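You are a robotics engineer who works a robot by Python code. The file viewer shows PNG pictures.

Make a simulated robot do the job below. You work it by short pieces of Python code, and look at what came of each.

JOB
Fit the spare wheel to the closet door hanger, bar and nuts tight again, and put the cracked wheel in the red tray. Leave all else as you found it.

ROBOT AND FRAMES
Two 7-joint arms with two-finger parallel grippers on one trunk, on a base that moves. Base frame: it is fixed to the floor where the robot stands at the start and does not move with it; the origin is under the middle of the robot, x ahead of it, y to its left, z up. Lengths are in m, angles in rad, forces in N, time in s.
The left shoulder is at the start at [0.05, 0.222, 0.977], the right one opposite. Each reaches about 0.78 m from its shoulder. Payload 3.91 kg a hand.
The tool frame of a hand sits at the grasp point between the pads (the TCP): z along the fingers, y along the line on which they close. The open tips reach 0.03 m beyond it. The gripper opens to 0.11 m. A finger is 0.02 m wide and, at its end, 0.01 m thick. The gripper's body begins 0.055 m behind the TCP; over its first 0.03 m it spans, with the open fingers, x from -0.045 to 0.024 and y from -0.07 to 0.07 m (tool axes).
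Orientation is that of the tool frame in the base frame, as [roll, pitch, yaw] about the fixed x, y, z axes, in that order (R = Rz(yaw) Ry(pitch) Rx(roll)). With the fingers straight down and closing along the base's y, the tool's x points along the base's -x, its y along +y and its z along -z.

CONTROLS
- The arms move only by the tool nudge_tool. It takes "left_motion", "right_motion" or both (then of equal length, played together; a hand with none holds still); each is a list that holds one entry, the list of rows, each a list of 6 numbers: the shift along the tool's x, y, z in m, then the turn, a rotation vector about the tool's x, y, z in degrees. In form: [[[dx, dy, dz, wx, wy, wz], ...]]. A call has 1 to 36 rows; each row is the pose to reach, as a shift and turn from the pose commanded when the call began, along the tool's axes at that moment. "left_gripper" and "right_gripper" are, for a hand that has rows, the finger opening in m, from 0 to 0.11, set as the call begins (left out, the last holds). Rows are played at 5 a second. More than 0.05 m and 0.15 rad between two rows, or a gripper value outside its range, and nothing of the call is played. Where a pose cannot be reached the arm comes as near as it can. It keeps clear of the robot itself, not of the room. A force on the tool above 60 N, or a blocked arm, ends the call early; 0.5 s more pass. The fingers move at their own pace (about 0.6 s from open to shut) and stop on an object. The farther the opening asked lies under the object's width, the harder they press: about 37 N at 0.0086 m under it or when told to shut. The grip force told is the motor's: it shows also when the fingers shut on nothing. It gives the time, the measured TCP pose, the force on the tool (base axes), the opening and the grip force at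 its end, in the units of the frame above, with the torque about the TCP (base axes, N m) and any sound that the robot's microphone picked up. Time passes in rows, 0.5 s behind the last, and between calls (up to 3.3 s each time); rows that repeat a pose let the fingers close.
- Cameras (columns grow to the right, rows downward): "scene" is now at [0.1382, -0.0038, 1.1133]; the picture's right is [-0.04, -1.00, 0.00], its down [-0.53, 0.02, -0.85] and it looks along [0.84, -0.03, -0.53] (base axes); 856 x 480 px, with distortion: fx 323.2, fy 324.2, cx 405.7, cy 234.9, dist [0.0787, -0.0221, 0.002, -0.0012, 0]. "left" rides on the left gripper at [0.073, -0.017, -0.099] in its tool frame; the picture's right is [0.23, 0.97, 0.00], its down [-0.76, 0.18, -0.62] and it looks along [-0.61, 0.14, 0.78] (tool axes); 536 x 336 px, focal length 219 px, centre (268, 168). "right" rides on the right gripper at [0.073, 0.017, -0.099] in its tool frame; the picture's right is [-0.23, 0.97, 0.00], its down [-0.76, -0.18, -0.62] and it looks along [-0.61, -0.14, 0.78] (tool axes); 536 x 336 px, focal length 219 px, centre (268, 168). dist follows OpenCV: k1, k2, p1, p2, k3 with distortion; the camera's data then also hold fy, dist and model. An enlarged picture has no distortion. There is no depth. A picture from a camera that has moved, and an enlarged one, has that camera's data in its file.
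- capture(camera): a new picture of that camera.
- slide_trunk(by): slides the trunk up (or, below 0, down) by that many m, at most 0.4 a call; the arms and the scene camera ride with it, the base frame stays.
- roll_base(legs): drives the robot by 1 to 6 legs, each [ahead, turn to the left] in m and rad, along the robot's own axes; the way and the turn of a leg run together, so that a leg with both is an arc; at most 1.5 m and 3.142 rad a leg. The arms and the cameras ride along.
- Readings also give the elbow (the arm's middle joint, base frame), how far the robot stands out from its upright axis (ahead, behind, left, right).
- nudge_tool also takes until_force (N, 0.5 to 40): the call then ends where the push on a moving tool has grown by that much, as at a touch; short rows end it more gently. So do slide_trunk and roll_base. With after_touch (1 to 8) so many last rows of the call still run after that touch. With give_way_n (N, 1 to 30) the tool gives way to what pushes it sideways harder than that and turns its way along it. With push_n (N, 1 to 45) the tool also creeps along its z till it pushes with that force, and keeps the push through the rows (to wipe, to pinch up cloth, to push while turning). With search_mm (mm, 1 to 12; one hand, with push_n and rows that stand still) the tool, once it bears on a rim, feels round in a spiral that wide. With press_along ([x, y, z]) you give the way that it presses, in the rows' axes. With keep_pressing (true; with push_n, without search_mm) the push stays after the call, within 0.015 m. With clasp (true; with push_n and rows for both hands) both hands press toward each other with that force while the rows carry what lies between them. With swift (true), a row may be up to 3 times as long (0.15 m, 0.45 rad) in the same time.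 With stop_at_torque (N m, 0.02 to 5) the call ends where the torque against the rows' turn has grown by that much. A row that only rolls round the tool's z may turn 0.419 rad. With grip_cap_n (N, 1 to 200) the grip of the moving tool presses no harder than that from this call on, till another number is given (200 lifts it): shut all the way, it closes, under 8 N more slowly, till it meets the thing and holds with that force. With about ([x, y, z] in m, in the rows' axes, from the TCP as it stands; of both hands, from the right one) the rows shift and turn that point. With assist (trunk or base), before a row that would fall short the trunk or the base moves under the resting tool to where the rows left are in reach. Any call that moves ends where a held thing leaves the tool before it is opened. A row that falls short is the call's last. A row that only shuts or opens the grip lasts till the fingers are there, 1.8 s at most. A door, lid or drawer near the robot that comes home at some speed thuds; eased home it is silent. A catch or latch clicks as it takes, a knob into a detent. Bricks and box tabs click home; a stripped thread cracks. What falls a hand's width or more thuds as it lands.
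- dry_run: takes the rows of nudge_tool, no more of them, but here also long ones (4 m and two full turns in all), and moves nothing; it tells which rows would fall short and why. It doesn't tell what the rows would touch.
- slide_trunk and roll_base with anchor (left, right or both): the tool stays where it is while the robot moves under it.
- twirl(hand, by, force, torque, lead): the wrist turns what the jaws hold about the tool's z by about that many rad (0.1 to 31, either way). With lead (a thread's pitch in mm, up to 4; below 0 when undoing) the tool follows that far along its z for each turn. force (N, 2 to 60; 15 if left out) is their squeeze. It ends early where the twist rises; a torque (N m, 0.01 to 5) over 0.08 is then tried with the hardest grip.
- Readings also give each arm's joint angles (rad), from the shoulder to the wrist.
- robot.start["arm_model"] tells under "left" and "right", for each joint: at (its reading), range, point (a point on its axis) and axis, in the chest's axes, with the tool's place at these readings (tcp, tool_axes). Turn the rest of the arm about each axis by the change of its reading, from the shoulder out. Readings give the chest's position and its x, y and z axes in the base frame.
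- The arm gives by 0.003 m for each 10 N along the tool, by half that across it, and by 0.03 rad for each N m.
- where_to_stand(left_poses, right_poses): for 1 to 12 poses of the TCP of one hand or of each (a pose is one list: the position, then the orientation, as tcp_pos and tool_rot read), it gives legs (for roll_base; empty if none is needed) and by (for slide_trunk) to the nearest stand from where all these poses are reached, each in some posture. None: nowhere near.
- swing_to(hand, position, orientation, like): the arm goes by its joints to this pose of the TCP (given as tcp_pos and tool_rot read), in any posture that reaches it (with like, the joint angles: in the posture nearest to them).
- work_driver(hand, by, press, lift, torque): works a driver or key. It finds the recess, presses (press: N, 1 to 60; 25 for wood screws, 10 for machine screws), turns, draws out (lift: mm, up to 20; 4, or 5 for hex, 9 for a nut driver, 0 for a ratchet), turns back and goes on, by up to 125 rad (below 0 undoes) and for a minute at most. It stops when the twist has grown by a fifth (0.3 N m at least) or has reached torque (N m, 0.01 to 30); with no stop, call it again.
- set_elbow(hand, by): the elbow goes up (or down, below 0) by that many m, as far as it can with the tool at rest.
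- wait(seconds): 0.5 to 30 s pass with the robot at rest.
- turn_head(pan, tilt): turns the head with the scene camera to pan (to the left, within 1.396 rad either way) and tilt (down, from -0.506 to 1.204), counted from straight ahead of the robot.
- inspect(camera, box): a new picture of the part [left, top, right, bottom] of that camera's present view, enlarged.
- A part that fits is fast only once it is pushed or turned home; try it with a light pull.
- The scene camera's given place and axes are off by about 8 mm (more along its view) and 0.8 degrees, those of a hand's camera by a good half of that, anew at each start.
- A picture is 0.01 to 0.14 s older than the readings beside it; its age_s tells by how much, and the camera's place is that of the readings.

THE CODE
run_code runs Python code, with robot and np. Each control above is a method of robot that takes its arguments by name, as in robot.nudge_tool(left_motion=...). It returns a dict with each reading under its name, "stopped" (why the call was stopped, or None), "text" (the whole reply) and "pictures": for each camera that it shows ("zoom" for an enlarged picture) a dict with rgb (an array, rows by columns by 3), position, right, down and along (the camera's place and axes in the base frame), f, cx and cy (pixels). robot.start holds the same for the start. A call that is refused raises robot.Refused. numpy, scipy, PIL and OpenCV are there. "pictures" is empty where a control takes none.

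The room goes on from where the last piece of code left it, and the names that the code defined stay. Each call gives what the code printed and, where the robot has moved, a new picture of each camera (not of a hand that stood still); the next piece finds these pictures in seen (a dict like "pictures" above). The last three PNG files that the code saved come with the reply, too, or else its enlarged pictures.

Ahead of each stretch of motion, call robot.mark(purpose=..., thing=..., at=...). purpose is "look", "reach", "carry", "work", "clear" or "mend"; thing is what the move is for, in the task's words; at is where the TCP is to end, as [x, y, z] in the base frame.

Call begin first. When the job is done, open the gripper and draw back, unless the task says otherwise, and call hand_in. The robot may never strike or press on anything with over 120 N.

Request:
begin()

```text
The code runs in /workdir/runs/start0.
time_s: 0.0
left_tcp_pos: [0.371, 0.1608, 0.986]
left_tool_rot: [-3.141, -0.002, -3.139]
left_ft_force: [0.9, 0.6, -0.8]
left_wrist_torque: [0.02, 0.02, -0.04]
left_opening: 0.1101
left_finger_force: 0.0
left_joint angles: [1.904, 0.723, -1.293, 1.861, -1.162, 1.957, -1.887]
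left_elbow: [0.2736, 0.4065, 1.0604]
right_tcp_pos: [0.3677, -0.163, 0.9649]
right_tool_rot: [-3.141, -0.002, 3.14]
right_ft_force: [1.0, -0.4, 0.3]
right_wrist_torque: [0.0, 0.03, 0.0]
right_opening: 0.1101
right_finger_force: 0.1
right_joint angles: [1.747, 0.726, -1.161, 1.916, -1.243, 2.011, -1.85]
right_elbow: [0.2771, -0.4086, 1.0259]
trunk travel left (down, up): [-0.219, 0.263]
robot x, y, heading: [0.001, -0.0012, 0.001]
stands out: [0.416, 0.293, 0.471, 0.474]
chest position: [-0.0006, -0.0006, 0.9772]
chest axes: [[1.0, 0.0, 0.0], [0.0, 1.0, 0.0], [0.0, 0.0, 1.0]]
head pan, tilt: [-0.038, 0.564]
at 0 s; pictures: scene, right, left
```

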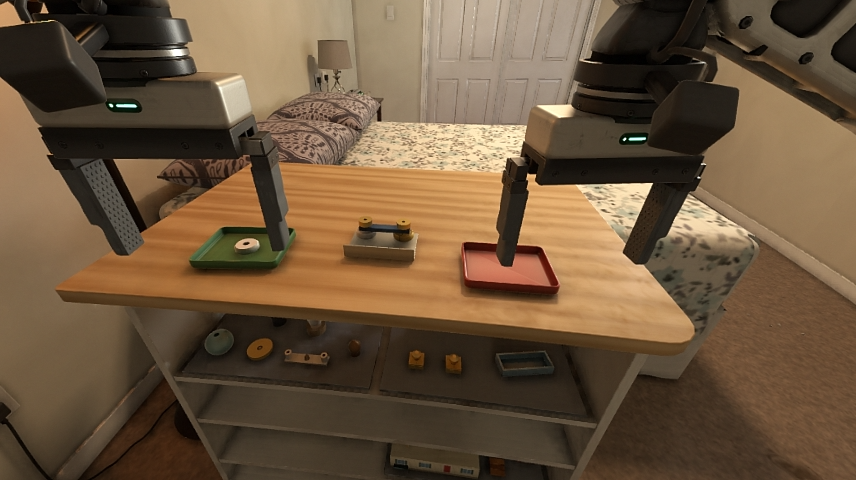

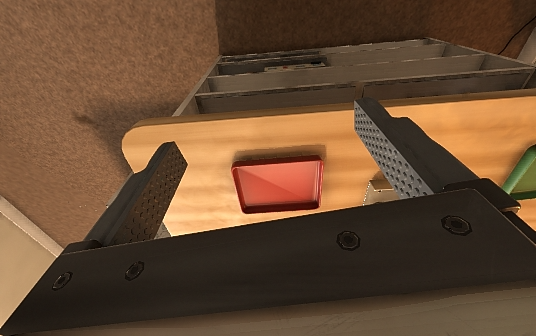

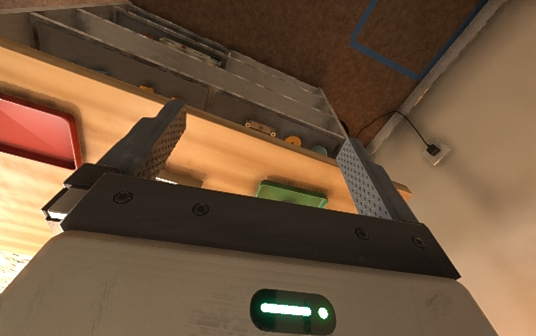

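```python
print(robot.start.keys())
print(robot.start['text'] if 'text' in robot.start else '')
print(robot.start['arm_model'])
for k,v in robot.start['pictures'].items():
    print(k,{a:b for a,b in v.items() if a!='rgb'})
from PIL import Image
z1=robot.inspect(camera='scene',box=[330,195,440,275])
print(z1['text'])
print({a:b for a,b in z1['pictures']['zoom'].items() if a!='rgb'}, z1['pictures']['zoom']['rgb'].shape)
z2=robot.inspect(camera='scene',box=[180,205,310,285])
z3=robot.inspect(camera='scene',box=[180,300,580,410])
```

```text
dict_keys(['stopped', 'text', 'time_s', 'left_tcp_pos', 'left_tool_rot', 'left_ft_force', 'left_wrist_torque', 'left_opening', 'left_finger_force', 'left_joint angles', 'left_elbow', 'right_tcp_pos', 'right_tool_rot', 'right_ft_force', 'right_wrist_torque', 'right_opening', 'right_finger_force', 'right_joint angles', 'right_elbow', 'trunk travel left (down, up)', 'robot x, y, heading', 'stands out', 'chest position', 'chest axes', 'head pan, tilt', 'pictures', 'arm_model'])
time_s: 0.0
left_tcp_pos: [0.371, 0.1608, 0.986]
left_tool_rot: [-3.141, -0.002, -3.139]
left_ft_force: [0.9, 0.6, -0.8]
left_wrist_torque: [0.02, 0.02, -0.04]
left_opening: 0.1101
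left_finger_force: 0.0
left_joint angles: [1.904, 0.723, -1.293, 1.861, -1.162, 1.957, -1.887]
left_elbow: [0.2736, 0.4065, 1.0604]
right_tcp_pos: [0.3677, -0.163, 0.9649]
right_tool_rot: [-3.141, -0.002, 3.14]
right_ft_force: [1.0, -0.4, 0.3]
right_wrist_torque: [0.0, 0.03, 0.0]
right_opening: 0.1101
right_finger_force: 0.1
right_joint angles: [1.747, 0.726, -1.161, 1.916, -1.243, 2.011, -1.85]
right_elbow: [0.2771, -0.4086, 1.0259]
trunk travel left (down, up): [-0.219, 0.263]
robot x, y, heading: [0.001, -0.0012, 0.001]
stands out: [0.416, 0.293, 0.471, 0.474]
chest position: [-0.0006, -0.0006, 0.9772]
chest axes: [[1.0, 0.0, 0.0], [0.0, 1.0, 0.0], [0.0, 0.0, 1.0]]
head pan, tilt: [-0.038, 0.564]
{'left': {'at': [1.90346, 0.72326, -1.29381, 1.86087, -1.16274, 1.95651, -1.886], 'range': [[-1.15192, 2.96706], [-0.40143, 2.56563], [-2.56563, 2.56563], [0.03491, 2.51327], [-2.86234, 2.86234], [-2.00713, 2.00713], [-3.00197, 3.00197]], 'point': [[0.05, 0.1578, 0.0], [0.05, 0.2222, 0.0], [0.1133, 0.2813, 0.0219], [0.2711, 0.4048, 0.0822], [0.3142, 0.3322, 0.1243], [0.3706, 0.1598, 0.1981], [0.3707, 0.1598, 0.1431]], 'axis': [[0.0, -1.0, 0.0], [-0.3266, 0.0, 0.9452], [-0.7085, -0.6619, -0.2448], [0.4853, -0.205, -0.85], [-0.2883, 0.8803, -0.3769], [0.9503, 0.3114, 0.0006], [-0.0008, 0.0005, 1.0]], 'slides': [False, False, False, False, False, False, False], 'tcp': [0.3708, 0.1597, 0.0081], 'tool_axes': [[-1.0, -0.0015, -0.0008], [-0.0015, 1.0, -0.0005], [0.0008, -0.0005, -1.0]]}, 'right': {'at': [1.74655, 0.72623, -1.16082, 1.91602, -1.24215, 2.00992, -1.84987], 'range': [[-1.15192, 2.96706], [-0.40143, 2.56563], [-2.56563, 2.56563], [0.03491, 2.51327], [-2.86234, 2.86234], [-2.00713, 2.00713], [-3.00197, 3.00197]], 'point': [[0.05, -0.1578, 0.0], [0.05, -0.2222, 0.0], [0.1157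, -0.2815, 0.0117], [0.2797, -0.4062, 0.0489], [0.3201, -0.3338, 0.0939], [0.369, -0.1634, 0.1772], [0.369, -0.1634, 0.1222]], 'axis': [[0.0, -1.0, 0.0], [0.1749, 0.0, -0.9846], [0.7361, -0.6641, 0.1308], [-0.421, -0.298, 0.8567], [0.2495, 0.87, 0.4252], [-0.9613, 0.2756, 0.0002], [-0.0002, 0.0001, -1.0]], 'slides': [False, False, False, False, False, False, False], 'tcp': [0.3689, -0.1634, -0.0128], 'tool_axes': [[-1.0, 0.0001, 0.0002], [0.0001, 1.0, 0.0001], [-0.0002, 0.0001, -1.0]]}}
scene {'position': array([ 0.1382, -0.0038,  1.1133]), 'right': array([-0.0381, -0.9993,  0.    ]), 'down': array([-0.5335,  0.0203, -0.8456]), 'along': array([ 0.845 , -0.0322, -0.5339]), 'f': 323.2, 'cx': 405.7, 'cy': 234.9, 'fy': 324.2, 'dist': array([ 0.0787, -0.0221,  0.002 , -0.0012,  0.    ]), 'model': 'radial', 'age_s': 0.126}
right {'position': array([ 0.2952, -0.1465,  1.0621]), 'right': array([2.267e-01, 9.739e-01, 7.000e-04]), 'down': array([ 0.7599, -0.1774,  0.6255]), 'along': array([ 0.6093, -0.1412, -0.7803]), 'f': 219.2, 'cx': 268.0, 'cy': 168.0, 'age_s': 0.131}
left {'position': array([0.2974, 0.1437, 1.0853]), 'right': array([-0.2298,  0.9733, -0.001 ]), 'down': array([0.7601, 0.18  , 0.6244]), 'along': array([ 0.6079,  0.1426, -0.7812]), 'f': 219.2, 'cx': 268.0, 'cy': 168.0, 'age_s': 0.137}
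6.01 times; it has an f, cx and cy of its own
{'position': array([ 0.1382, -0.0038,  1.1133]), 'right': array([-0.0381, -0.9993,  0.    ]), 'down': array([-0.5335,  0.0203, -0.8456]), 'along': array([ 0.845 , -0.0322, -0.5339]), 'f': 1944.0, 'cx': 551.3, 'cy': 239.0, 'age_s': 0.126} (479, 856, 3)
at 0 s; pictures: 002_zoom.png, 003_zoom.png, 004_zoom.png
```

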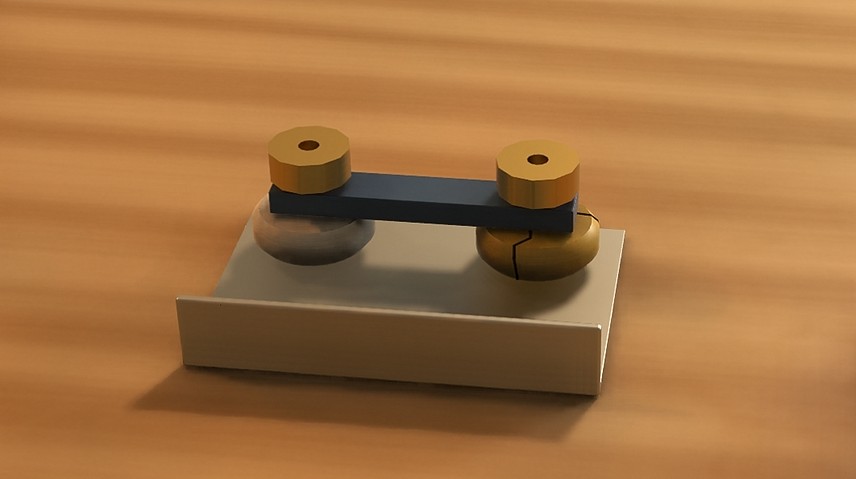

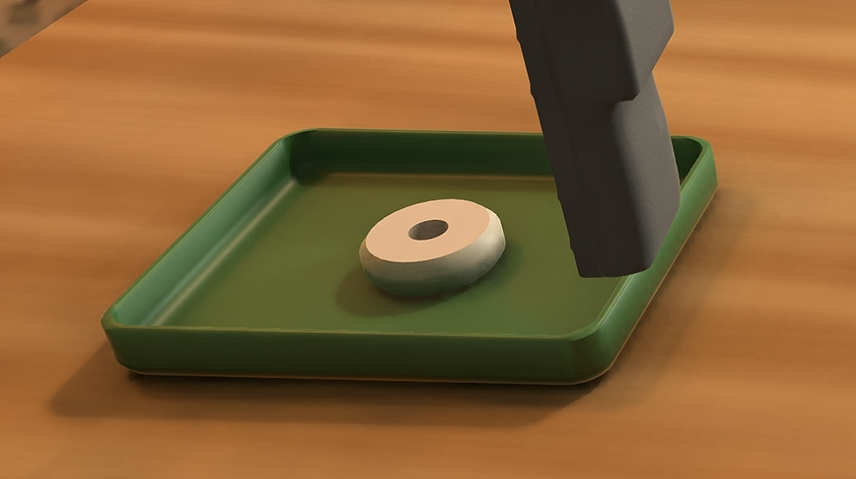

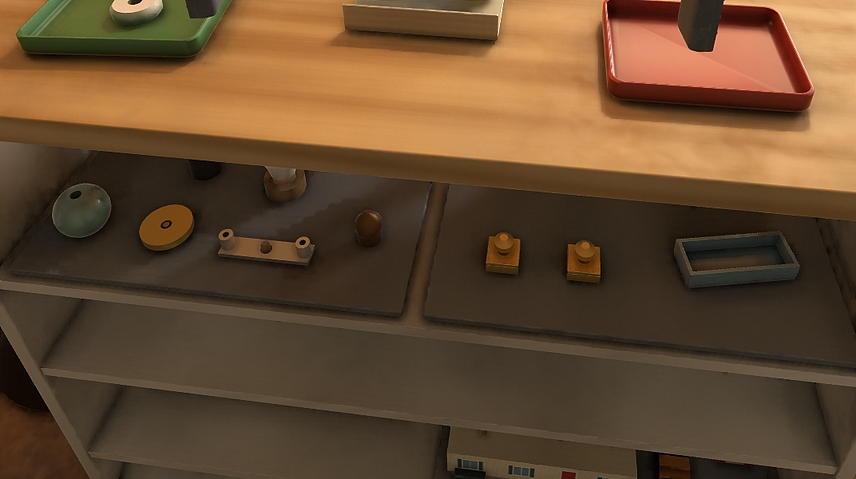

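```python
import cv2
from scipy.spatial.transform import Rotation as Rot
def ray(p,u,v):
    if 'dist' in p and p.get('dist') is not None:
        K=np.array([[p['f'],0,p['cx']],[0,p.get('fy',p['f']),p['cy']],[0,0,1]])
        x,y=cv2.undistortPoints(np.array([[[u,v]]],float),K,np.array(p['dist']))[0,0]
    else:
        x,y=(u-p['cx'])/p['f'],(v-p['cy'])/p['f']
    d=np.array(p['right'])*x+np.array(p['down'])*y+np.array(p['along'])
    return np.array(p['position']),d/np.linalg.norm(d)
def onz(p,u,v,z):
    o,d=ray(p,u,v); return o+d*(z-o[2])/d[2]
def proj(p,X):
    q=np.array(X)-np.array(p['position'])
    c=np.array([q@p['right'],q@p['down'],q@p['along']])
    if 'dist' in p and p.get('dist') is not None:
        K=np.array([[p['f'],0,p['cx']],[0,p.get('fy',p['f']),p['cy']],[0,0,1]])
        return cv2.projectPoints(c[None],np.zeros(3),np.zeros(3),K,np.array(p['dist']))[0][0,0]
    return np.array([p['cx']+p['f']*c[0]/c[2],p['cy']+p['f']*c[1]/c[2]])
def tri(*obs):
    A=np.zeros((3,3));b=np.zeros(3);R=[]
    for p,u,v in obs:
        o,d=ray(p,u,v);M=np.eye(3)-np.outer(d,d);A+=M;b+=M@o;R.append((o,M))
    X=np.linalg.solve(A,b)
    return X,[float(np.linalg.norm(M@(X-o))) for o,M in R]
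np.set_printoptions(precision=4,suppress=True)
def zoom(cam,box):
    r=robot.inspect(camera=cam,box=box); return r['pictures']['zoom']
S_h=z1['pictures']['zoom']; S_g=z2['pictures']['zoom']
S_r=zoom('scene',[445,225,575,305])
R_r=zoom('right',[220,135,420,235])
L_g=zoom('left',[140,150,340,230])
```

```text
at 0 s; pictures: 005_zoom.png, 006_zoom.png, 007_zoom.png
```

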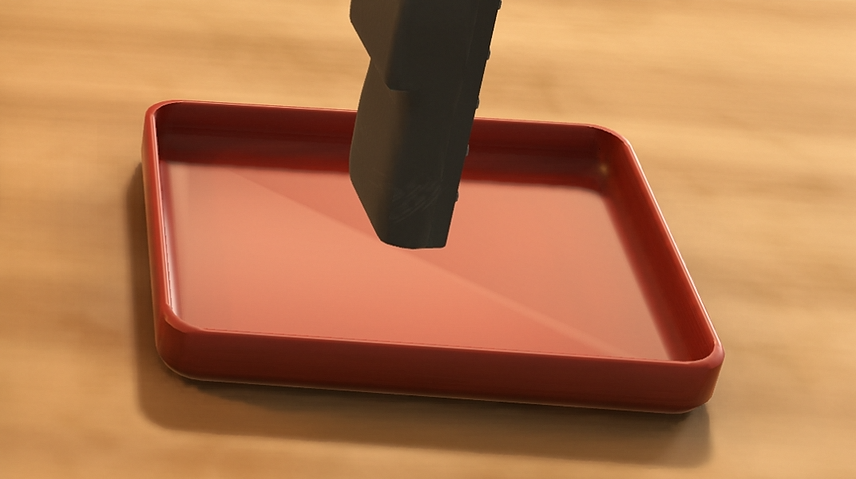

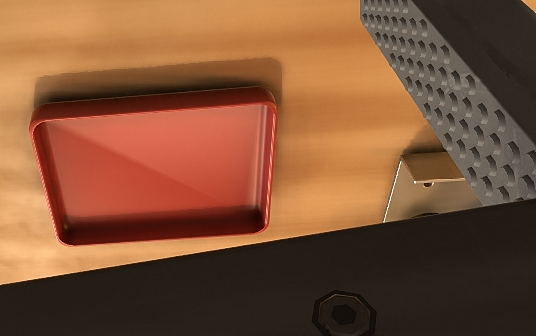

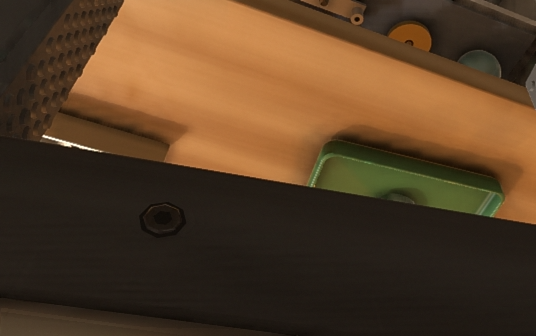

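```python
for a,b in [((31,122),(719,360)),((274,103),(168,322)),((267,230),(151,105)),((62,243),(617,131))]:
    print(tri((R_r,*a),(S_r,*b)))
print('hanger', tri((R_r,402,153),(S_h,598,394)), tri((R_r,413,181),(S_h,600,325)))
print('hanger L',tri((L_g,170,143),(S_h,184,365)))
print('green',tri((L_g,324,151),(S_g,590,337)),tri((L_g,502,192),(S_g,105,324)))
for z in (0.80,0.82,0.84):
    print(z,[onz(S_h,*q,z) for q in [(184,365),(598,394),(625,231)]])
```

```text
(array([ 0.5005, -0.2504,  0.7866]), [0.004673969762026786, 0.00467396976202694])
(array([ 0.5114, -0.1098,  0.7951]), [0.0024551413173962335, 0.00245514131739626])
(array([ 0.6194, -0.1243,  0.7918]), [0.001003282619957813, 0.001003282619957956])
(array([ 0.6282, -0.275 ,  0.77  ]), [0.0013948014863018764, 0.0013948014863019108])
hanger (array([ 0.576 , -0.0338,  0.7844]), [0.00039418246303061323, 0.00039418246303081294]) (array([ 0.5805, -0.0343,  0.8049]), [0.0003276689839140527, 0.000327668983914264])
hanger L (array([0.5963, 0.0868, 0.78  ]), [0.0033382864239502844, 0.0033382864239502926])
green (array([0.5597, 0.1901, 0.8002]), [0.0029584635591769636, 0.0029584635591770525]) (array([0.5616, 0.3148, 0.8074]), [0.0028684276020216797, 0.0028684276020216125])
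0.8 [array([0.5733, 0.0802, 0.8   ]), array([ 0.5558, -0.0322,  0.8   ]), array([ 0.6378, -0.0452,  0.8   ])]
0.82 [array([0.5455, 0.0749, 0.82  ]), array([ 0.5292, -0.0304,  0.82  ]), array([ 0.6059, -0.0426,  0.82  ])]
0.84 [array([0.5178, 0.0695, 0.84  ]), array([ 0.5025, -0.0286,  0.84  ]), array([ 0.574, -0.04 ,  0.84 ])]
at 0 s; pictures: none, as the robot has not moved
```

```python
zt=0.785
S0=robot.start['pictures']['scene']
print('edge',[onz(S0,*q,zt) for q in [(57,290),(380,313),(670,342),(250,163),(570,175)]])
print('plate',[onz(S_h,*q,zt) for q in [(184,365),(598,394)]],onz(S_h,625,231,zt+.003))
for h in (0.03,0.035,0.04,0.045):
    a,b=onz(S_h,309,145,zt+h),onz(S_h,538,159,zt+h)
    print('nuts',h,a,b,np.linalg.norm(a-b),np.linalg.norm(onz(S_h,497,159,zt+h)-onz(S_h,580,159,zt+h)))
print('spare',onz(S_g,428,230,zt+.014))
print('red',[onz(S_r,*q,zt+.015) for q in [(719,360),(168,322),(151,105),(617,131)]])
print('green',[onz(S_g,*q,zt+.015) for q in [(105,324),(590,337),(708,140),(295,132)]])
down=[np.pi,0,np.pi]
r=robot.where_to_stand(left_poses=[[0.63,0.06,0.83]+down,[0.61,0.24,0.81]+down,[0.63,-0.01,0.82]+down],right_poses=[[0.63,0.06,0.83]+down,[0.63,-0.01,0.82]+down,[0.57,-0.18,0.82]+down])
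print(r)
```

```text
edge [array([0.5313, 0.4808, 0.785 ]), array([0.4594, 0.0192, 0.785 ]), array([ 0.4037, -0.3358,  0.785 ]), array([1.0579, 0.4048, 0.785 ]), array([ 0.9356, -0.4659,  0.785 ])]
plate [array([0.5942, 0.0843, 0.785 ]), array([ 0.5758, -0.0336,  0.785 ])] [ 0.6569 -0.0468  0.788 ]
nuts 0.03 [0.668  0.0515 0.815 ] [ 0.6565 -0.0195  0.815 ] 0.07185974153315196 0.025518632408005986
nuts 0.035 [0.6591 0.0506 0.82  ] [ 0.6478 -0.0192  0.82  ] 0.07065525374345785 0.02509089803978597
nuts 0.04 [0.6502 0.0496 0.825 ] [ 0.6391 -0.0189  0.825 ] 0.0694507659537637 0.02466316367156596
nuts 0.045 [0.6413 0.0487 0.83  ] [ 0.6304 -0.0187  0.83  ] 0.06824627816406957 0.024235429303345945
spare [0.6188 0.252  0.799 ]
red [array([ 0.4896, -0.2377,  0.8   ]), array([ 0.5088, -0.1074,  0.8   ]), array([ 0.6055, -0.1213,  0.8   ]), array([ 0.5872, -0.2511,  0.8   ])]
green [array([0.5745, 0.321 , 0.8   ]), array([0.5637, 0.1892, 0.8   ]), array([0.6649, 0.1832, 0.8   ]), array([0.6747, 0.3131, 0.8   ])]
{'stopped': None, 'text': 'legs: [[0.0, 0.588], [0.2704, 0.0], [0.0, -0.85]]\nby: 0.0', 'legs': [[0.0, 0.588], [0.2704, 0.0], [0.0, -0.85]], 'by': 0.0, 'pictures': {}}
at 0 s; pictures: scene
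```

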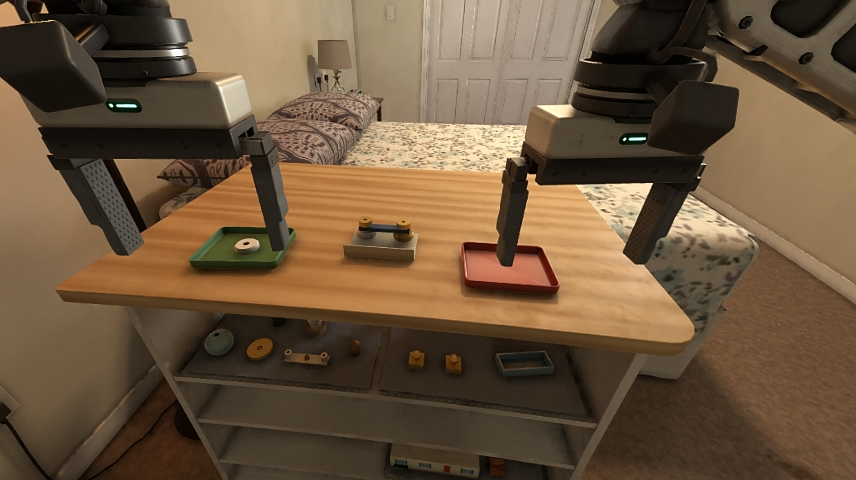

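```python
R0=robot.start['pictures']['right'];L0=robot.start['pictures']['left']
print([onz(R0,*q,0) for q in [(218,54),(430,38),(0,0),(268,0),(535,0)]])
print([onz(L0,*q,0) for q in [(130,4),(322,88),(268,0)]])
zz=zoom('right',[350,165,410,215])
zz2=zoom('right',[190,0,536,130])
zz3=zoom('scene',[345,205,420,250])
```

```text
[array([ 0.4512, -0.4069,  0.    ]), array([0.5962, 0.4846, 0.    ]), array([ 0.0843, -1.1542,  0.    ]), array([ 0.3179, -0.1509,  0.    ]), array([0.5509, 0.85  , 0.    ])]
[array([ 0.4573, -0.3824,  0.    ]), array([0.5919, 0.4842, 0.    ]), array([0.3192, 0.1477, 0.    ])]
at 0 s; pictures: 010_zoom.png, 011_zoom.png, 012_zoom.png
```

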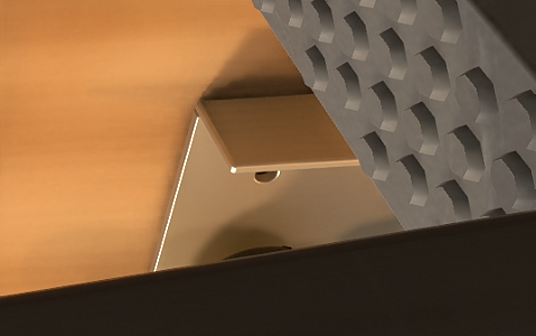

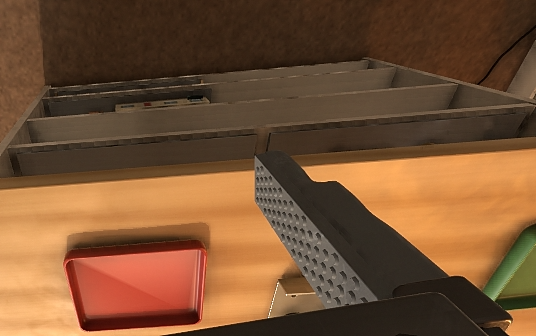

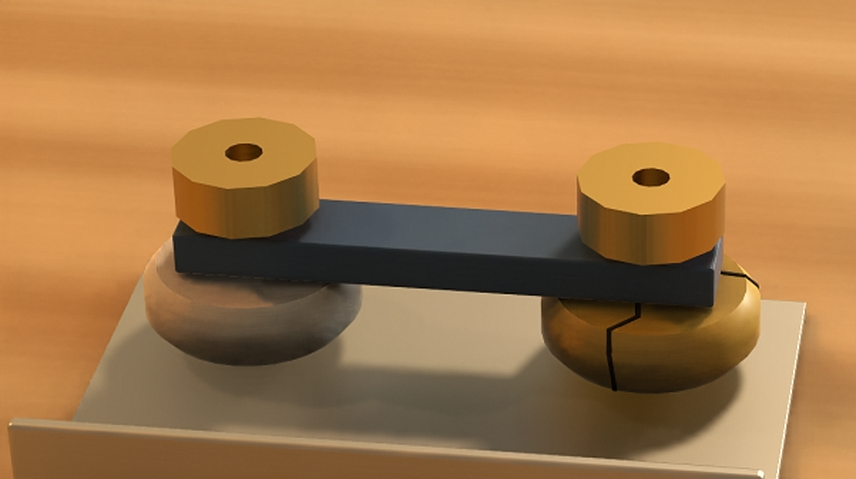

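```python
from scipy.optimize import least_squares
AM=robot.start['arm_model']
def fk(h,q,full=False):
    m=AM[h];R=np.eye(3);t=np.zeros(3);pts=[]
    for i in range(7):
        p=np.array(m['point'][i]);a=np.array(m['axis'][i]);a=a/np.linalg.norm(a)
        pts.append(R@p+t)
        Ri=Rot.from_rotvec(a*(q[i]-m['at'][i])).as_matrix()
        t=R@(p-Ri@p)+t;R=R@Ri
    P=R@np.array(m['tcp'])+t;T=R@np.array(m['tool_axes']).T
    return (P,T,pts) if full else (P,T)
def Rdown(yaw):  # yaw=0 : start orientation
    return Rot.from_euler('xyz',[np.pi,0,np.pi+yaw]).as_matrix()
def ik(h,P,T,base,q0=None):
    bx,by,bh,cz=base
    Rb=Rot.from_euler('z',bh).as_matrix()
    Pc=Rb.T@(np.array(P)-[bx,by,cz]);Tc=Rb.T@T
    m=AM[h];lo,hi=np.array(m['range']).T
    q0=np.clip(np.array(m['at'] if q0 is None else q0),lo+1e-3,hi-1e-3)
    def f(q):
        p,t=fk(h,q);return np.r_[(p-Pc)*10,Rot.from_matrix(t@Tc.T).as_rotvec(),0.01*(q-q0)]
    s=least_squares(f,q0,bounds=(lo,hi))
    return s.x,np.linalg.norm(s.fun[:3])/10,np.linalg.norm(s.fun[3:6]),Rb@fk(h,s.x,True)[2][3]+[bx,by,cz]
for base in [(0.12,0,0,0.977),(0.15,0,0,0.977),(0.17,0,-0.08,0.977)]:
    print(base)
    for h,P in [('left',[0.65,0.05,0.84]),('left',[0.64,-0.02,0.82]),('left',[0.64,-0.02,0.92]),('left',[0.62,0.25,0.82]),('right',[0.64,-0.02,0.82]),('right',[0.645,0.015,0.83]),('right',[0.65,0.05,0.9]),('right',[0.55,-0.18,0.82])]:
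        print(h,P,*ik(h,P,Rdown(-0.155),base))
```

```text
(0.12, 0, 0, 0.977)
left [0.65, 0.05, 0.84] [ 1.6644  0.224  -1.5422  1.1539 -1.5071  1.6528 -2.3626] 8.508075386872921e-06 0.00012501302798605877 [0.4633 0.2689 1.0051]
left [0.64, -0.02, 0.82] [ 1.6403  0.0299 -1.5698  1.0274 -1.5129  1.6093 -2.2979] 1.1041294144294989e-05 0.00016733249282957412 [0.4674 0.2112 0.9977]
left [0.64, -0.02, 0.92] [ 1.8113 -0.0211 -1.4968  0.8963 -1.423   1.7729 -2.3551] 1.4555961034231184e-05 0.00024626404415500187 [0.4582 0.196  1.0492]
left [0.62, 0.25, 0.82] [ 1.6114  0.8063 -1.5229  1.52   -1.5465  1.6494 -2.5811] 4.349544530357901e-06 7.523282423158725e-05 [0.3902 0.4232 0.9869]
right [0.64, -0.02, 0.82] [ 1.5711  0.1572 -1.4512  1.1537 -1.6192  1.6801 -1.9926] 8.107692415780364e-06 0.00010850329980781901 [ 0.4671 -0.2492  0.9795]
right [0.645, 0.015, 0.83] [ 1.602   0.0286 -1.459   1.0041 -1.605   1.6824 -2.0112] 1.109969065692417e-05 0.0001676275477638807 [ 0.4679 -0.2109  0.9886]
right [0.65, 0.05, 0.9] [ 1.7471 -0.1598 -1.4296  0.7085 -1.5418  1.7755 -2.1029] 2.1712618410823494e-05 0.00037614745578813994 [ 0.4557 -0.1553  1.0308]
right [0.55, -0.18, 0.82] [ 1.4837  0.7827 -1.3508  1.8529 -1.5864  1.74   -1.9245] 1.928143033789816e-06 3.576705686933264e-05 [ 0.3943 -0.4183  0.9618]
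(0.15, 0, 0, 0.977)
left [0.65, 0.05, 0.84] [ 1.6595  0.2915 -1.5272  1.3351 -1.504   1.6577 -2.2481] 5.799338993045848e-06 7.270059760200967e-05 [0.4896 0.2886 1.0037]
left [0.64, -0.02, 0.82] [ 1.6372  0.0958 -1.5578  1.2176 -1.5154  1.6118 -2.1731] 7.462951618401043e-06 9.702776732595444e-05 [0.4975 0.2308 0.9971]
left [0.64, -0.02, 0.92] [ 1.8073  0.055  -1.4731  1.1049 -1.406   1.7734 -2.2182] 9.289941150266419e-06 0.00014820630365901212 [0.4895 0.2187 1.0488]
left [0.62, 0.25, 0.82] [ 1.6053  0.8844 -1.511   1.6726 -1.54    1.6547 -2.5064] 3.439236549165653e-06 6.939545869233159e-05 [0.4039 0.4398 0.9853]
right [0.64, -0.02, 0.82] [ 1.5564  0.2178 -1.437   1.3311 -1.6157  1.6942 -1.877 ] 5.565594025693655e-06 6.083766955762697e-05 [ 0.4949 -0.2672  0.9754]
right [0.645, 0.015, 0.83] [ 1.5877  0.0961 -1.4442  1.199  -1.6018  1.6962 -1.8844] 7.370206122778792e-06 9.724367066538573e-05 [ 0.4981 -0.2311  0.9846]
right [0.65, 0.05, 0.9] [ 1.7303 -0.0656 -1.4063  0.9606 -1.5266  1.7872 -1.9424] 1.2106586686711249e-05 0.00019720449293094292 [ 0.4915 -0.1831  1.0272]
right [0.55, -0.18, 0.82] [ 1.4718  0.8342 -1.3377  1.9829 -1.5679  1.7436 -1.8453] 2.024855875577728e-06 4.88324822684636e-05 [ 0.4137 -0.4297  0.9604]
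(0.17, 0, -0.08, 0.977)
left [0.65, 0.05, 0.84] [ 1.6505  0.4504 -1.5089  1.5403 -1.5016  1.6694 -2.121 ] 3.4621475619663912e-06 2.861331002160143e-05 [0.5213 0.3067 1.0003]
left [0.64, -0.02, 0.82] [ 1.6286  0.2494 -1.5422  1.4303 -1.5212  1.6211 -2.0336] 4.5699581061183734e-06 3.919751205716703e-05 [0.5338 0.2481 0.9945]
left [0.64, -0.02, 0.92] [ 1.798   0.2128 -1.4521  1.3285 -1.391   1.7831 -2.0683] 5.46901508736797e-06 7.741467546125178e-05 [0.5271 0.2379 1.0458]
left [0.62, 0.25, 0.82] [ 1.6029  1.0666 -1.502   1.8465 -1.5292  1.6599 -2.4342] 3.2189392593086986e-06 7.875566544921955e-05 [0.4182 0.4548 0.9836]
right [0.64, -0.02, 0.82] [ 1.5608  0.1319 -1.4445  1.3342 -1.6099  1.6898 -1.8672] 5.780113764552282e-06 6.52258297496166e-05 [ 0.4973 -0.2688  0.9766]
right [0.645, 0.015, 0.83] [ 1.5923  0.0099 -1.45    1.2009 -1.5945  1.6912 -1.8756] 7.609441921639491e-06 0.00010189740937457358 [ 0.5002 -0.2325  0.9858]
right [0.65, 0.05, 0.9] [ 1.7384 -0.1505 -1.404   0.9611 -1.5139  1.7805 -1.9351] 1.2384981171565995e-05 0.0002025375280501145 [ 0.493  -0.1845  1.0289]
right [0.55, -0.18, 0.82] [ 1.4769  0.7474 -1.3456  1.99   -1.5683  1.746  -1.8315] 1.962295036392859e-06 4.527219830532822e-05 [ 0.4173 -0.4314  0.9598]
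at 0 s; pictures: none, as the robot has not moved
```

```python
robot.mark(purpose='reach',thing='closet door hanger',at=[0.518,-0.163,0.965])
r=robot.roll_base(legs=[[0.15,0.0]])
print(r['text']); last=r
```

```text
time_s: 1.6
left_tcp_pos: [0.5183, 0.1598, 0.9859]
left_tool_rot: [-3.141, -0.002, -3.139]
left_ft_force: [-0.4, -0.4, 0.3]
left_wrist_torque: [0.0, 0.0, 0.01]
left_opening: 0.1101
left_finger_force: 0.0
left_joint angles: [1.904, 0.723, -1.293, 1.861, -1.162, 1.957, -1.887]
left_elbow: [0.4172, 0.4066, 1.0602]
right_tcp_pos: [0.5154, -0.1639, 0.9648]
right_tool_rot: [-3.141, -0.002, 3.14]
right_ft_force: [1.8, -0.6, -0.9]
right_wrist_torque: [0.01, 0.0, -0.03]
right_opening: 0.1101
right_finger_force: 0.2
right_joint angles: [1.747, 0.726, -1.161, 1.916, -1.243, 2.011, -1.85]
right_elbow: [0.4269, -0.4072, 1.0248]
trunk travel left (down, up): [-0.219, 0.263]
robot x, y, heading: [0.1525, 0.0021, -0.003]
stands out: [0.416, 0.293, 0.471, 0.474]
chest position: [0.1486, 0.0002, 0.9779]
chest axes: [[1.0, 0.0, -0.0002], [0.0, 1.0, 0.0], [0.0002, 0.0, 1.0]]
head pan, tilt: [-0.038, 0.564]
at 2 s; pictures: scene, right, left
```

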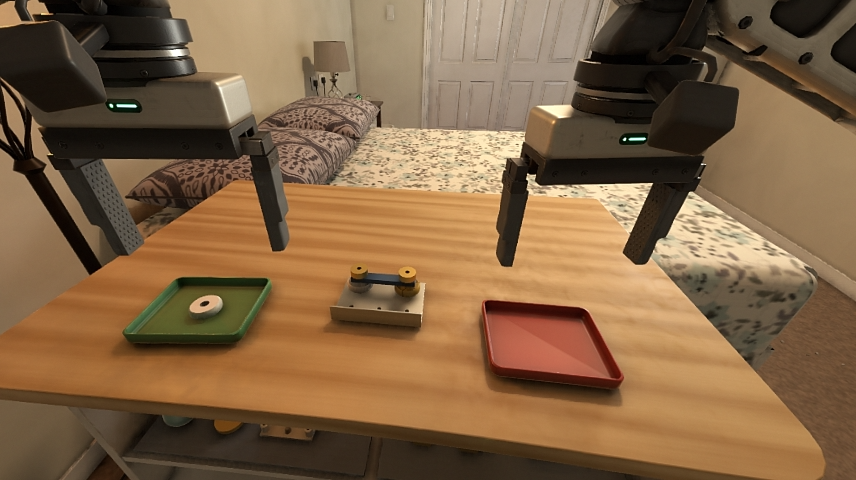

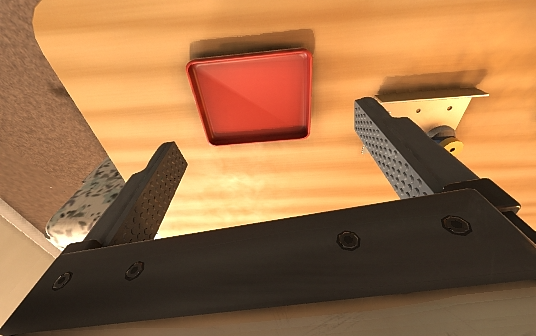

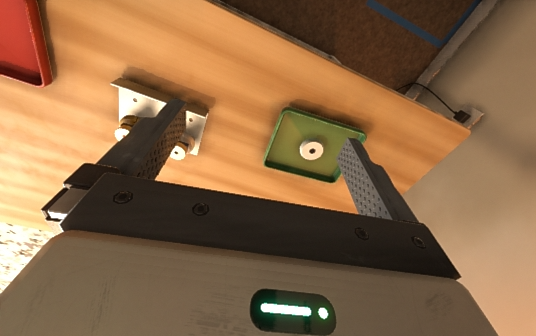

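```python
P1=dict(seen)
S1=zoom('scene',[310,252,450,332])
R1=zoom('right',[355,80,500,170])
L1=zoom('left',[90,72,235,168])
```

```text
at 2 s; pictures: 015_zoom.png, 016_zoom.png, 017_zoom.png
```

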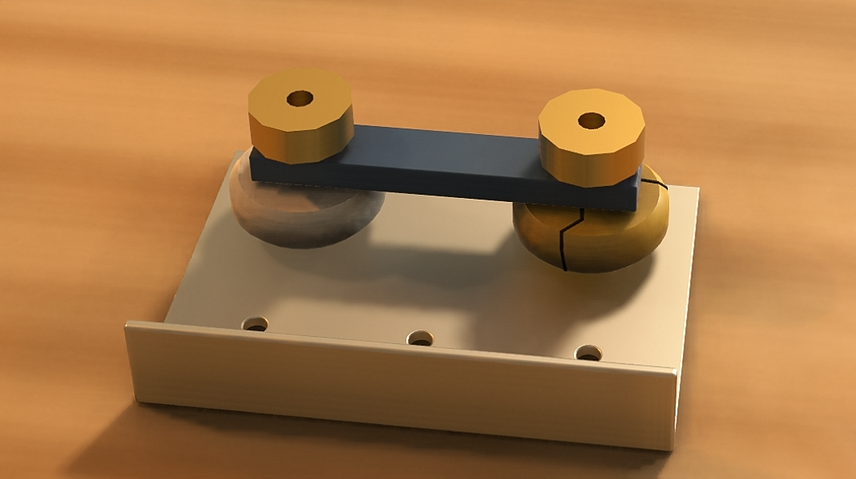

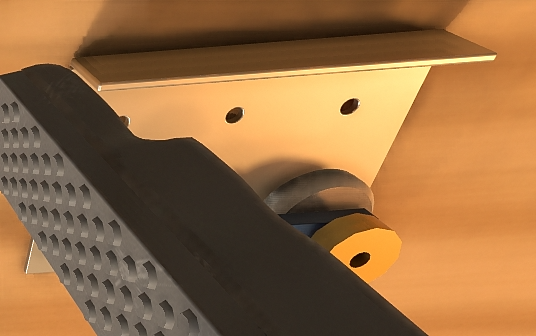

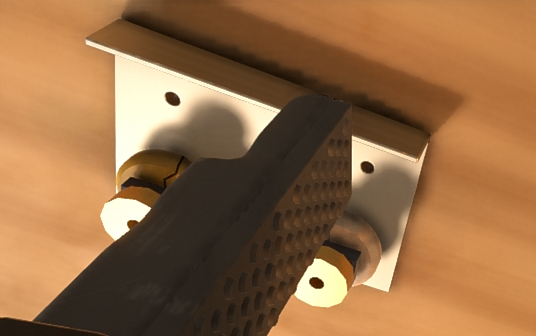

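```python
S1g=zoom('scene',[120,268,280,352])
L1g=zoom('left',[255,105,375,185])
S1r=zoom('scene',[470,290,635,395])
```

```text
at 2 s; pictures: 018_zoom.png, 019_zoom.png, 020_zoom.png
```

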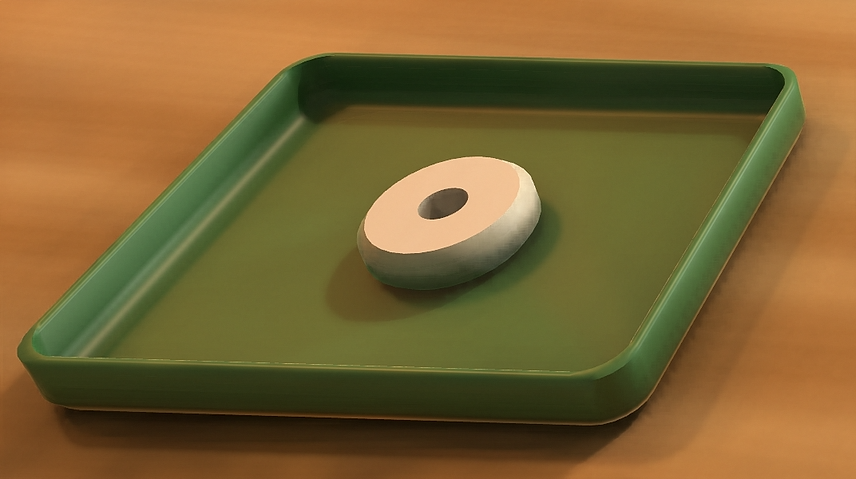

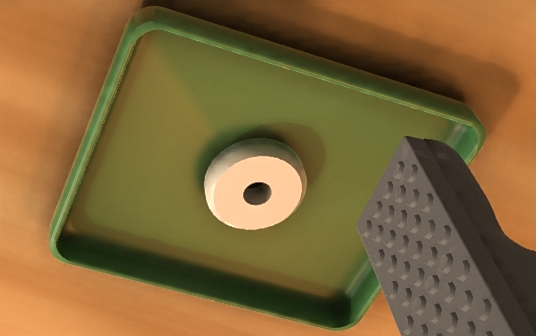

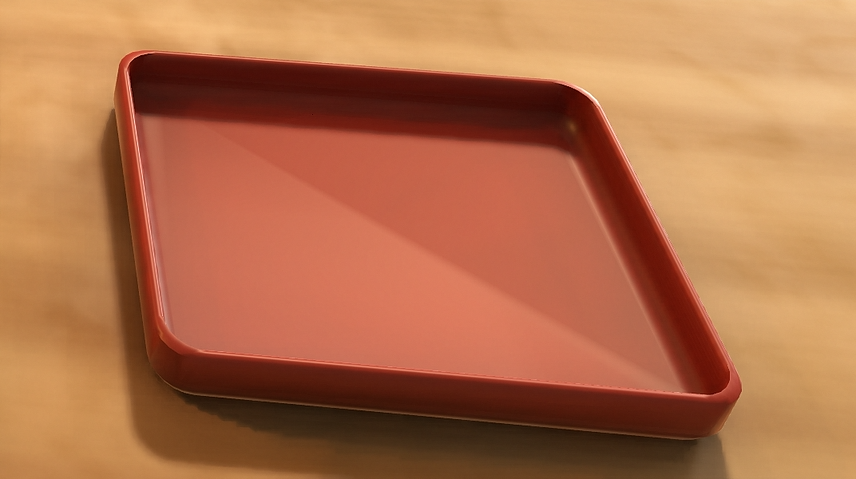

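```python
OBS=[]  # (cam, group, pic, name,u,v)
def add(cam,grp,p,**pts):
    for n,(u,v) in pts.items(): OBS.append((cam,grp,p,n,u,v))
add('scene','s1',S1,nutL=(300,98),nutR=(591.5,120.5),ftl=(125,324),ftr=(675,372),fbl=(137,401),fbr=(673,449),rr=(699,187),rl=(235,153),hL=(256,325),hM=(420,339),hR=(588,353))
add('scene','s1',S1g,spare=(443,203))
add('right','r1',R1,nutL=(360,259.5),ftl=(496,54),ftr=(99,85),fbl=(443,30),fbr=(74,57),rr=(25,273),hL=(350,106),hM=(234.5,115))
add('left','l1',L1,nutL=(316.5,283),nutR=(133.5,225.5),ftl=(419,157),ftr=(86,39),fbl=(430,136),fbr=(122,19),rl=(388,292),hL=(367,167.5),hR=(172.5,99))
add('left','l1',L1g,spare=(257.5,193.5))
add('scene','s0',S_h,nutL=(309,145),nutR=(538,159),ftl=(177,299),ftr=(600,326),fbl=(184,365),fbr=(598,394),rr=(625,231))
add('scene','s0',S_g,spare=(428,230))
def corr(p,e,g=np.zeros(6)):
    C=np.array([p['right'],p['down'],p['along']]).T
    U,_,Vt=np.linalg.svd(C);C=U@Vt
    C2=Rot.from_rotvec(g[3:]).as_matrix()@C@Rot.from_rotvec(e[3:]).as_matrix()
    q={k:v for k,v in p.items()}
    q['position']=np.array(p['position'])+C@e[:3]+g[:3];q['right'],q['down'],q['along']=C2.T
    return q
CAMS=['scene','left','right'];E={c:np.zeros(6) for c in CAMS};KNOWN={}
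def bundle(verbose=True):
    global PT,G
    names=sorted({o[3] for o in OBS});grps=sorted({o[1] for o in OBS})
    X0=[KNOWN[n][0] if n in KNOWN else tri(*[(o[2],o[4],o[5]) for o in OBS if o[3]==n])[0] for n in names]
    x0=np.r_[np.zeros(18),np.zeros(6*len(grps)),np.ravel(X0)]
    def un(x):
        return {c:x[6*i:6*i+6] for i,c in enumerate(CAMS)},{g:x[18+6*i:24+6*i] for i,g in enumerate(grps)},{n:x[18+6*len(grps)+3*i:][:3] for i,n in enumerate(names)}
    def f(x):
        e,g,X=un(x);res=[];cache={}
        for c,gr,p,n,u,v in OBS:
            if id(p) not in cache: cache[id(p)]=corr(p,e[c],g[gr])
            res+=list((proj(cache[id(p)],X[n])-[u,v])/1.2)
        for c in CAMS:
            s=1 if c=='scene' else .55
            res+=list(e[c]/(s*np.array([.005,.005,.008,.009,.009,.009])))
        for gr in grps:
            res+=list(g[gr]/(np.array([.003,.003,.001,.001,.001,.004]) if gr=='s0' else 1e-6 if gr.startswith('T') else np.array([.0005]*3+[.0015]*3)))
        for n in KNOWN:
            if n in X: res+=list((X[n]-KNOWN[n][0])/KNOWN[n][1])
        return np.array(res)
    s=least_squares(f,x0,x_scale=0.001)
    e,G,PT=un(s.x);E.update(e)
    cov=np.linalg.inv(s.jac.T@s.jac);sd=un(np.sqrt(np.diag(cov)))[2]
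    if verbose:
        rr=s.fun[:2*len(OBS)].reshape(-1,2)*1.2
        print('rms',np.sqrt((rr**2).mean()),[(o[1],o[3],r_.round(1)) for o,r_ in zip(OBS,rr) if np.abs(r_).max()>2.5])
        print(E)
        for n in names: print(n,PT[n],sd[n])
bundle()
print(np.linalg.norm(PT['nutL']-PT['nutR']),np.linalg.norm(PT['ftl']-PT['ftr']))
Rf1=zoom('right',[140,125,220,185]);Rf2=zoom('right',[335,85,415,145]);Sf=zoom('scene',[480,225,680,285])
```

```text
rms 0.5457042530992132 []
{'scene': array([-0.0009,  0.0075, -0.0121,  0.01  ,  0.0034,  0.0011]), 'left': array([-0.0018,  0.0023, -0.0063,  0.0034,  0.0017, -0.0064]), 'right': array([ 0.0017, -0.0003,  0.0066,  0.0028, -0.0029,  0.0044])}
fbl [0.5981 0.0858 0.7791] [0.0035 0.0025 0.0048]
fbr [ 0.5786 -0.0356  0.7789] [0.0033 0.0022 0.0048]
ftl [0.598  0.0857 0.8025] [0.0034 0.0025 0.0045]
ftr [ 0.5791 -0.0359  0.8023] [0.0033 0.0022 0.0045]
hL [0.6186 0.0604 0.7818] [0.0037 0.0024 0.0048]
hM [0.6131 0.0213 0.7811] [0.0036 0.0023 0.0048]
hR [ 0.6057 -0.0181  0.7823] [0.0036 0.0023 0.0048]
nutL [0.6573 0.0503 0.8198] [0.004  0.0023 0.0044]
nutR [ 0.645  -0.0207  0.8201] [0.0039 0.0022 0.0045]
rl [0.6835 0.0723 0.782 ] [0.0045 0.0025 0.005 ]
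rr [ 0.6682 -0.05    0.7791] [0.0044 0.0024 0.0051]
spare [0.6201 0.2565 0.7962] [0.004 0.004 0.005]
0.07206219794888089 0.1230084667803956
at 2 s; pictures: 021_zoom.png, 022_zoom.png, 023_zoom.png
```

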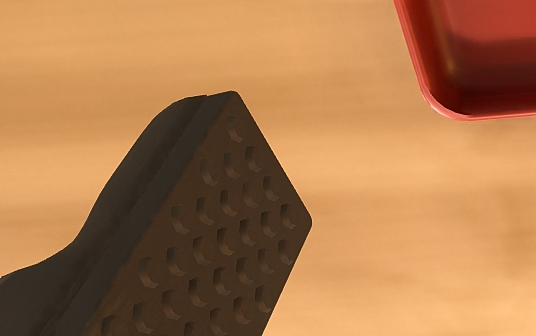

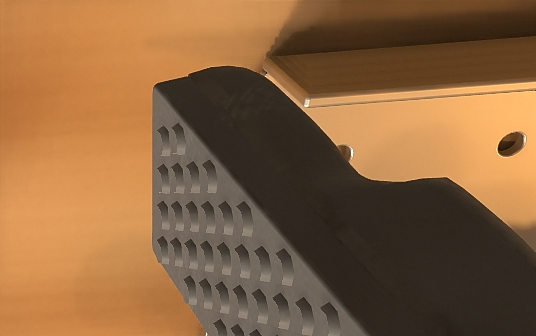

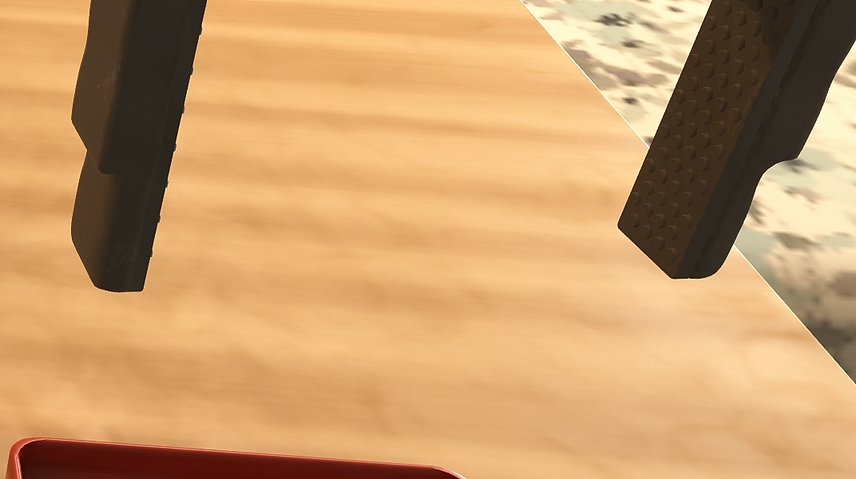

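```python
def pose(r,h): return np.array(r[h+'_tcp_pos']),Rot.from_euler('xyz',r[h+'_tool_rot']).as_matrix()
Lf1=zoom('left',[140,85,220,145]);Lf2=zoom('left',[315,125,395,185]);Sf2=zoom('scene',[100,210,300,270])
for h,ps in (('right',[Rf1,Rf2,Sf]),('left',[Lf1,Lf2,Sf2])):
    P,T=pose(last,h)
    for sy in (-1,1):
        for sx in (1,-1):
            X=P+T@[sx*.01,sy*.055,.03]
            print(h,sx,sy,proj(ps[0 if sy<0 else 1],X).round(1),proj(ps[2],X).round(1),proj(corr(ps[2],E['scene']),X).round(1))
    print(T.T@(ps[0]['position']-P),T.T@ps[0]['right'],T.T@ps[0]['down'],T.T@ps[0]['along'])
    P,T=pose(robot.start,h);p=robot.start['pictures'][h]
    print(T.T@(p['position']-P),T.T@p['right'],T.T@p['down'],T.T@p['along'])
```

```text
right 1 -1 [292.3  69.8] [715.  300.7] [670.4 271.2]
right -1 -1 [362.2 198.8] [653.1 241.4] [612.8 216.6]
right 1 1 [132.8  95.3] [163.1 313.8] [142.1 284. ]
right -1 1 [132.3 254.8] [131.6 253. ] [112.6 228. ]
[ 0.0718  0.0179 -0.0992] [-0.2266  0.9741  0.0017] [-0.7612 -0.176  -0.6242] [-0.6076 -0.1427  0.7813]
[ 0.0727  0.0163 -0.0971] [-0.2251  0.9743 -0.0017] [-0.7589 -0.1766 -0.6269] [-0.6111 -0.1398  0.7792]
left 1 -1 [283.2 103.2] [688.3 309.8] [714.7 281.5]
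left -1 -1 [285.1 262.3] [722.5 248.7] [746.  225.2]
left 1 1 [240.4  77.4] [ 60.1 324.9] [111.6 296.1]
left -1 1 [171.  206.1] [132.6 262.1] [178.4 238.2]
[ 0.0728 -0.0166 -0.098 ] [ 0.2258  0.9742 -0.0001] [-0.76    0.1761 -0.6255] [-0.6093  0.1414  0.7802]
[ 0.0738 -0.017  -0.0991] [0.2273 0.9739 0.0009] [-0.7593  0.1777 -0.626 ] [-0.6098  0.1415  0.7799]
at 2 s; pictures: 024_zoom.png, 025_zoom.png, 026_zoom.png
```

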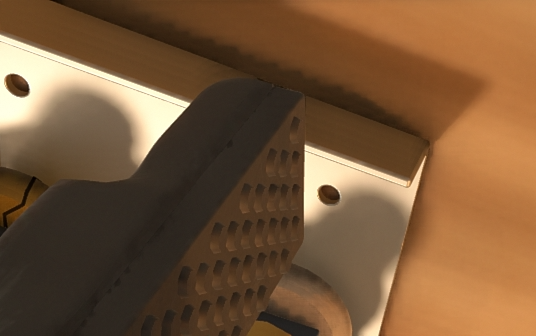

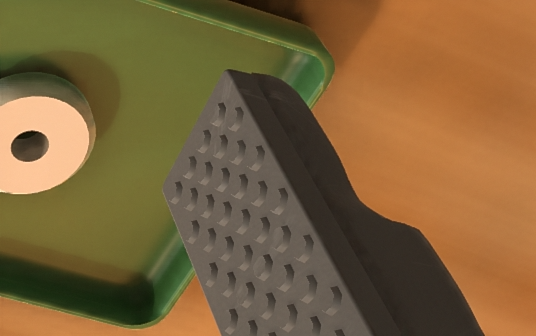

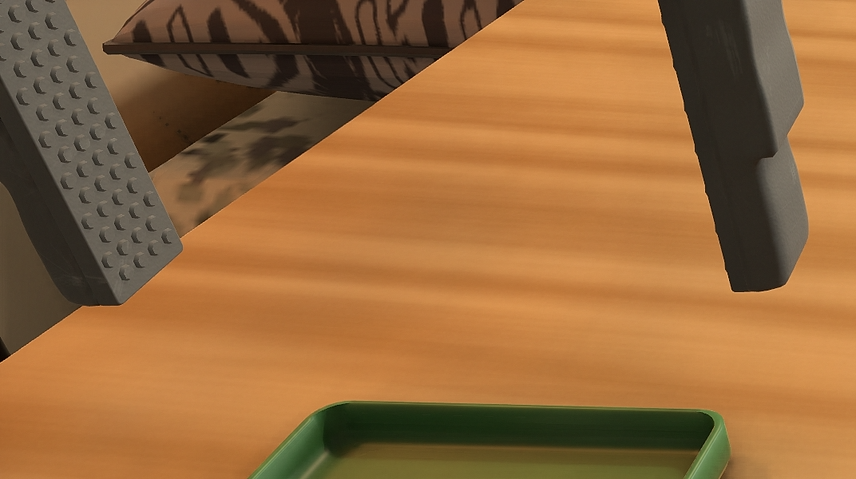

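```python
def orth(C):
    U,_,Vt=np.linalg.svd(C);return U@Vt
MOUNT={'left':(np.array([.073,-.017,-.099]),orth(np.array([[.2265,.974,0],[-.76,.177,-.6255],[-.6093,.1415,.7802]]).T)),
       'right':(np.array([.073,.017,-.099]),orth(np.array([[-.2265,.974,0],[-.76,-.177,-.6255],[-.6093,-.1415,.7802]]).T))}
def handpic(p,h,PT_):
    P,T=PT_;q=dict(p);q['position']=P+T@MOUNT[h][0];q['right'],q['down'],q['along']=(T@MOUNT[h][1]).T;return q
I0=(np.zeros(3),np.eye(3))
for i,o in enumerate(OBS):
    if o[0]!='scene':
        o[2].update(handpic(o[2],o[0],pose(last,o[0])))
for sx in (1,-1):
    for sy in (1,-1):
        KNOWN[f'T{sx}{sy}']=(np.array([sx*.01,sy*.0555,.03]),np.array([.0002,.0004,.0004]))
        for h in ('left','right'):
            P,T=pose(last,h);KNOWN[f'F{h[0]}{sx}{sy}']=(P+T@[sx*.01,sy*.0555,.03],np.ones(3)*.0008)
add('right','T',handpic(Rf1,'right',I0),**{'T1-1':(236,90),'T-1-1':(313,223)})
add('right','T',handpic(Rf2,'right',I0),**{'T11':(153,84),'T-11':(153,251)})
add('left','T',handpic(Lf1,'left',I0),**{'T1-1':(305,93),'T-1-1':(304,247)})
add('left','T',handpic(Lf2,'left',I0),**{'T11':(226,68),'T-11':(162,191)})
add('scene','s1',Sf,**{'Fr1-1':(672,279),'Fr-1-1':(617,227),'Fr11':(143,292)})
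add('scene','s1',Sf2,**{'Fl1-1':(731,292),'Fl11':(120,305),'Fl-11':(184,250)})
bundle()
print(np.linalg.norm(PT['nutL']-PT['nutR']),np.linalg.norm(PT['ftl']-PT['ftr']))
```

```text
rms 0.5988617481323638 []
{'scene': array([-0.0031,  0.0048, -0.0132,  0.0067,  0.0061,  0.0011]), 'left': array([-0.0001,  0.0028, -0.006 ,  0.0032,  0.0013, -0.0064]), 'right': array([ 0.0023, -0.0015,  0.0103,  0.0026,  0.003 ,  0.0116])}
Fl-11 [0.5278 0.2154 0.9555] [0.0006 0.0006 0.0006]
Fl1-1 [0.5085 0.1037 0.9557] [0.0007 0.0006 0.0006]
Fl11 [0.5082 0.2152 0.956 ] [0.0006 0.0006 0.0006]
Fr-1-1 [ 0.5249 -0.2196  0.9345] [0.0006 0.0006 0.0006]
Fr1-1 [ 0.5054 -0.2192  0.9349] [0.0006 0.0006 0.0006]
Fr11 [ 0.5056 -0.1082  0.9348] [0.0007 0.0005 0.0006]
T-1-1 [-0.01   -0.0557  0.0298] [0.0002 0.0003 0.0003]
T-11 [-0.0099  0.0558  0.0302] [0.0002 0.0003 0.0003]
T1-1 [ 0.0099 -0.0556  0.0298] [0.0002 0.0003 0.0003]
T11 [0.0099 0.0556 0.03  ] [0.0002 0.0003 0.0003]
fbl [0.5991 0.0872 0.7793] [0.0013 0.0006 0.0016]
fbr [ 0.5791 -0.0346  0.7795] [0.0011 0.0005 0.0015]
ftl [0.5991 0.087  0.8027] [0.0012 0.0006 0.0015]
ftr [ 0.5796 -0.0349  0.8029] [0.0011 0.0004 0.0014]
hL [0.6195 0.0616 0.7821] [0.0013 0.0006 0.0017]
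hM [0.6137 0.0224 0.7816] [0.0014 0.0005 0.0017]
hR [ 0.6066 -0.0172  0.7826] [0.0014 0.0005 0.0018]
nutL [0.6584 0.0514 0.82  ] [0.0014 0.0005 0.0015]
nutR [ 0.646  -0.0198  0.8205] [0.0015 0.0005 0.0015]
rl [0.6849 0.0734 0.7818] [0.0021 0.0007 0.0022]
rr [ 0.6673 -0.0491  0.7805] [0.0018 0.0006 0.0019]
spare [0.6209 0.2581 0.7967] [0.0019 0.0015 0.0021]
0.07226289295309134 0.12347262699165171
at 2 s; pictures: none, as the robot has not moved
```

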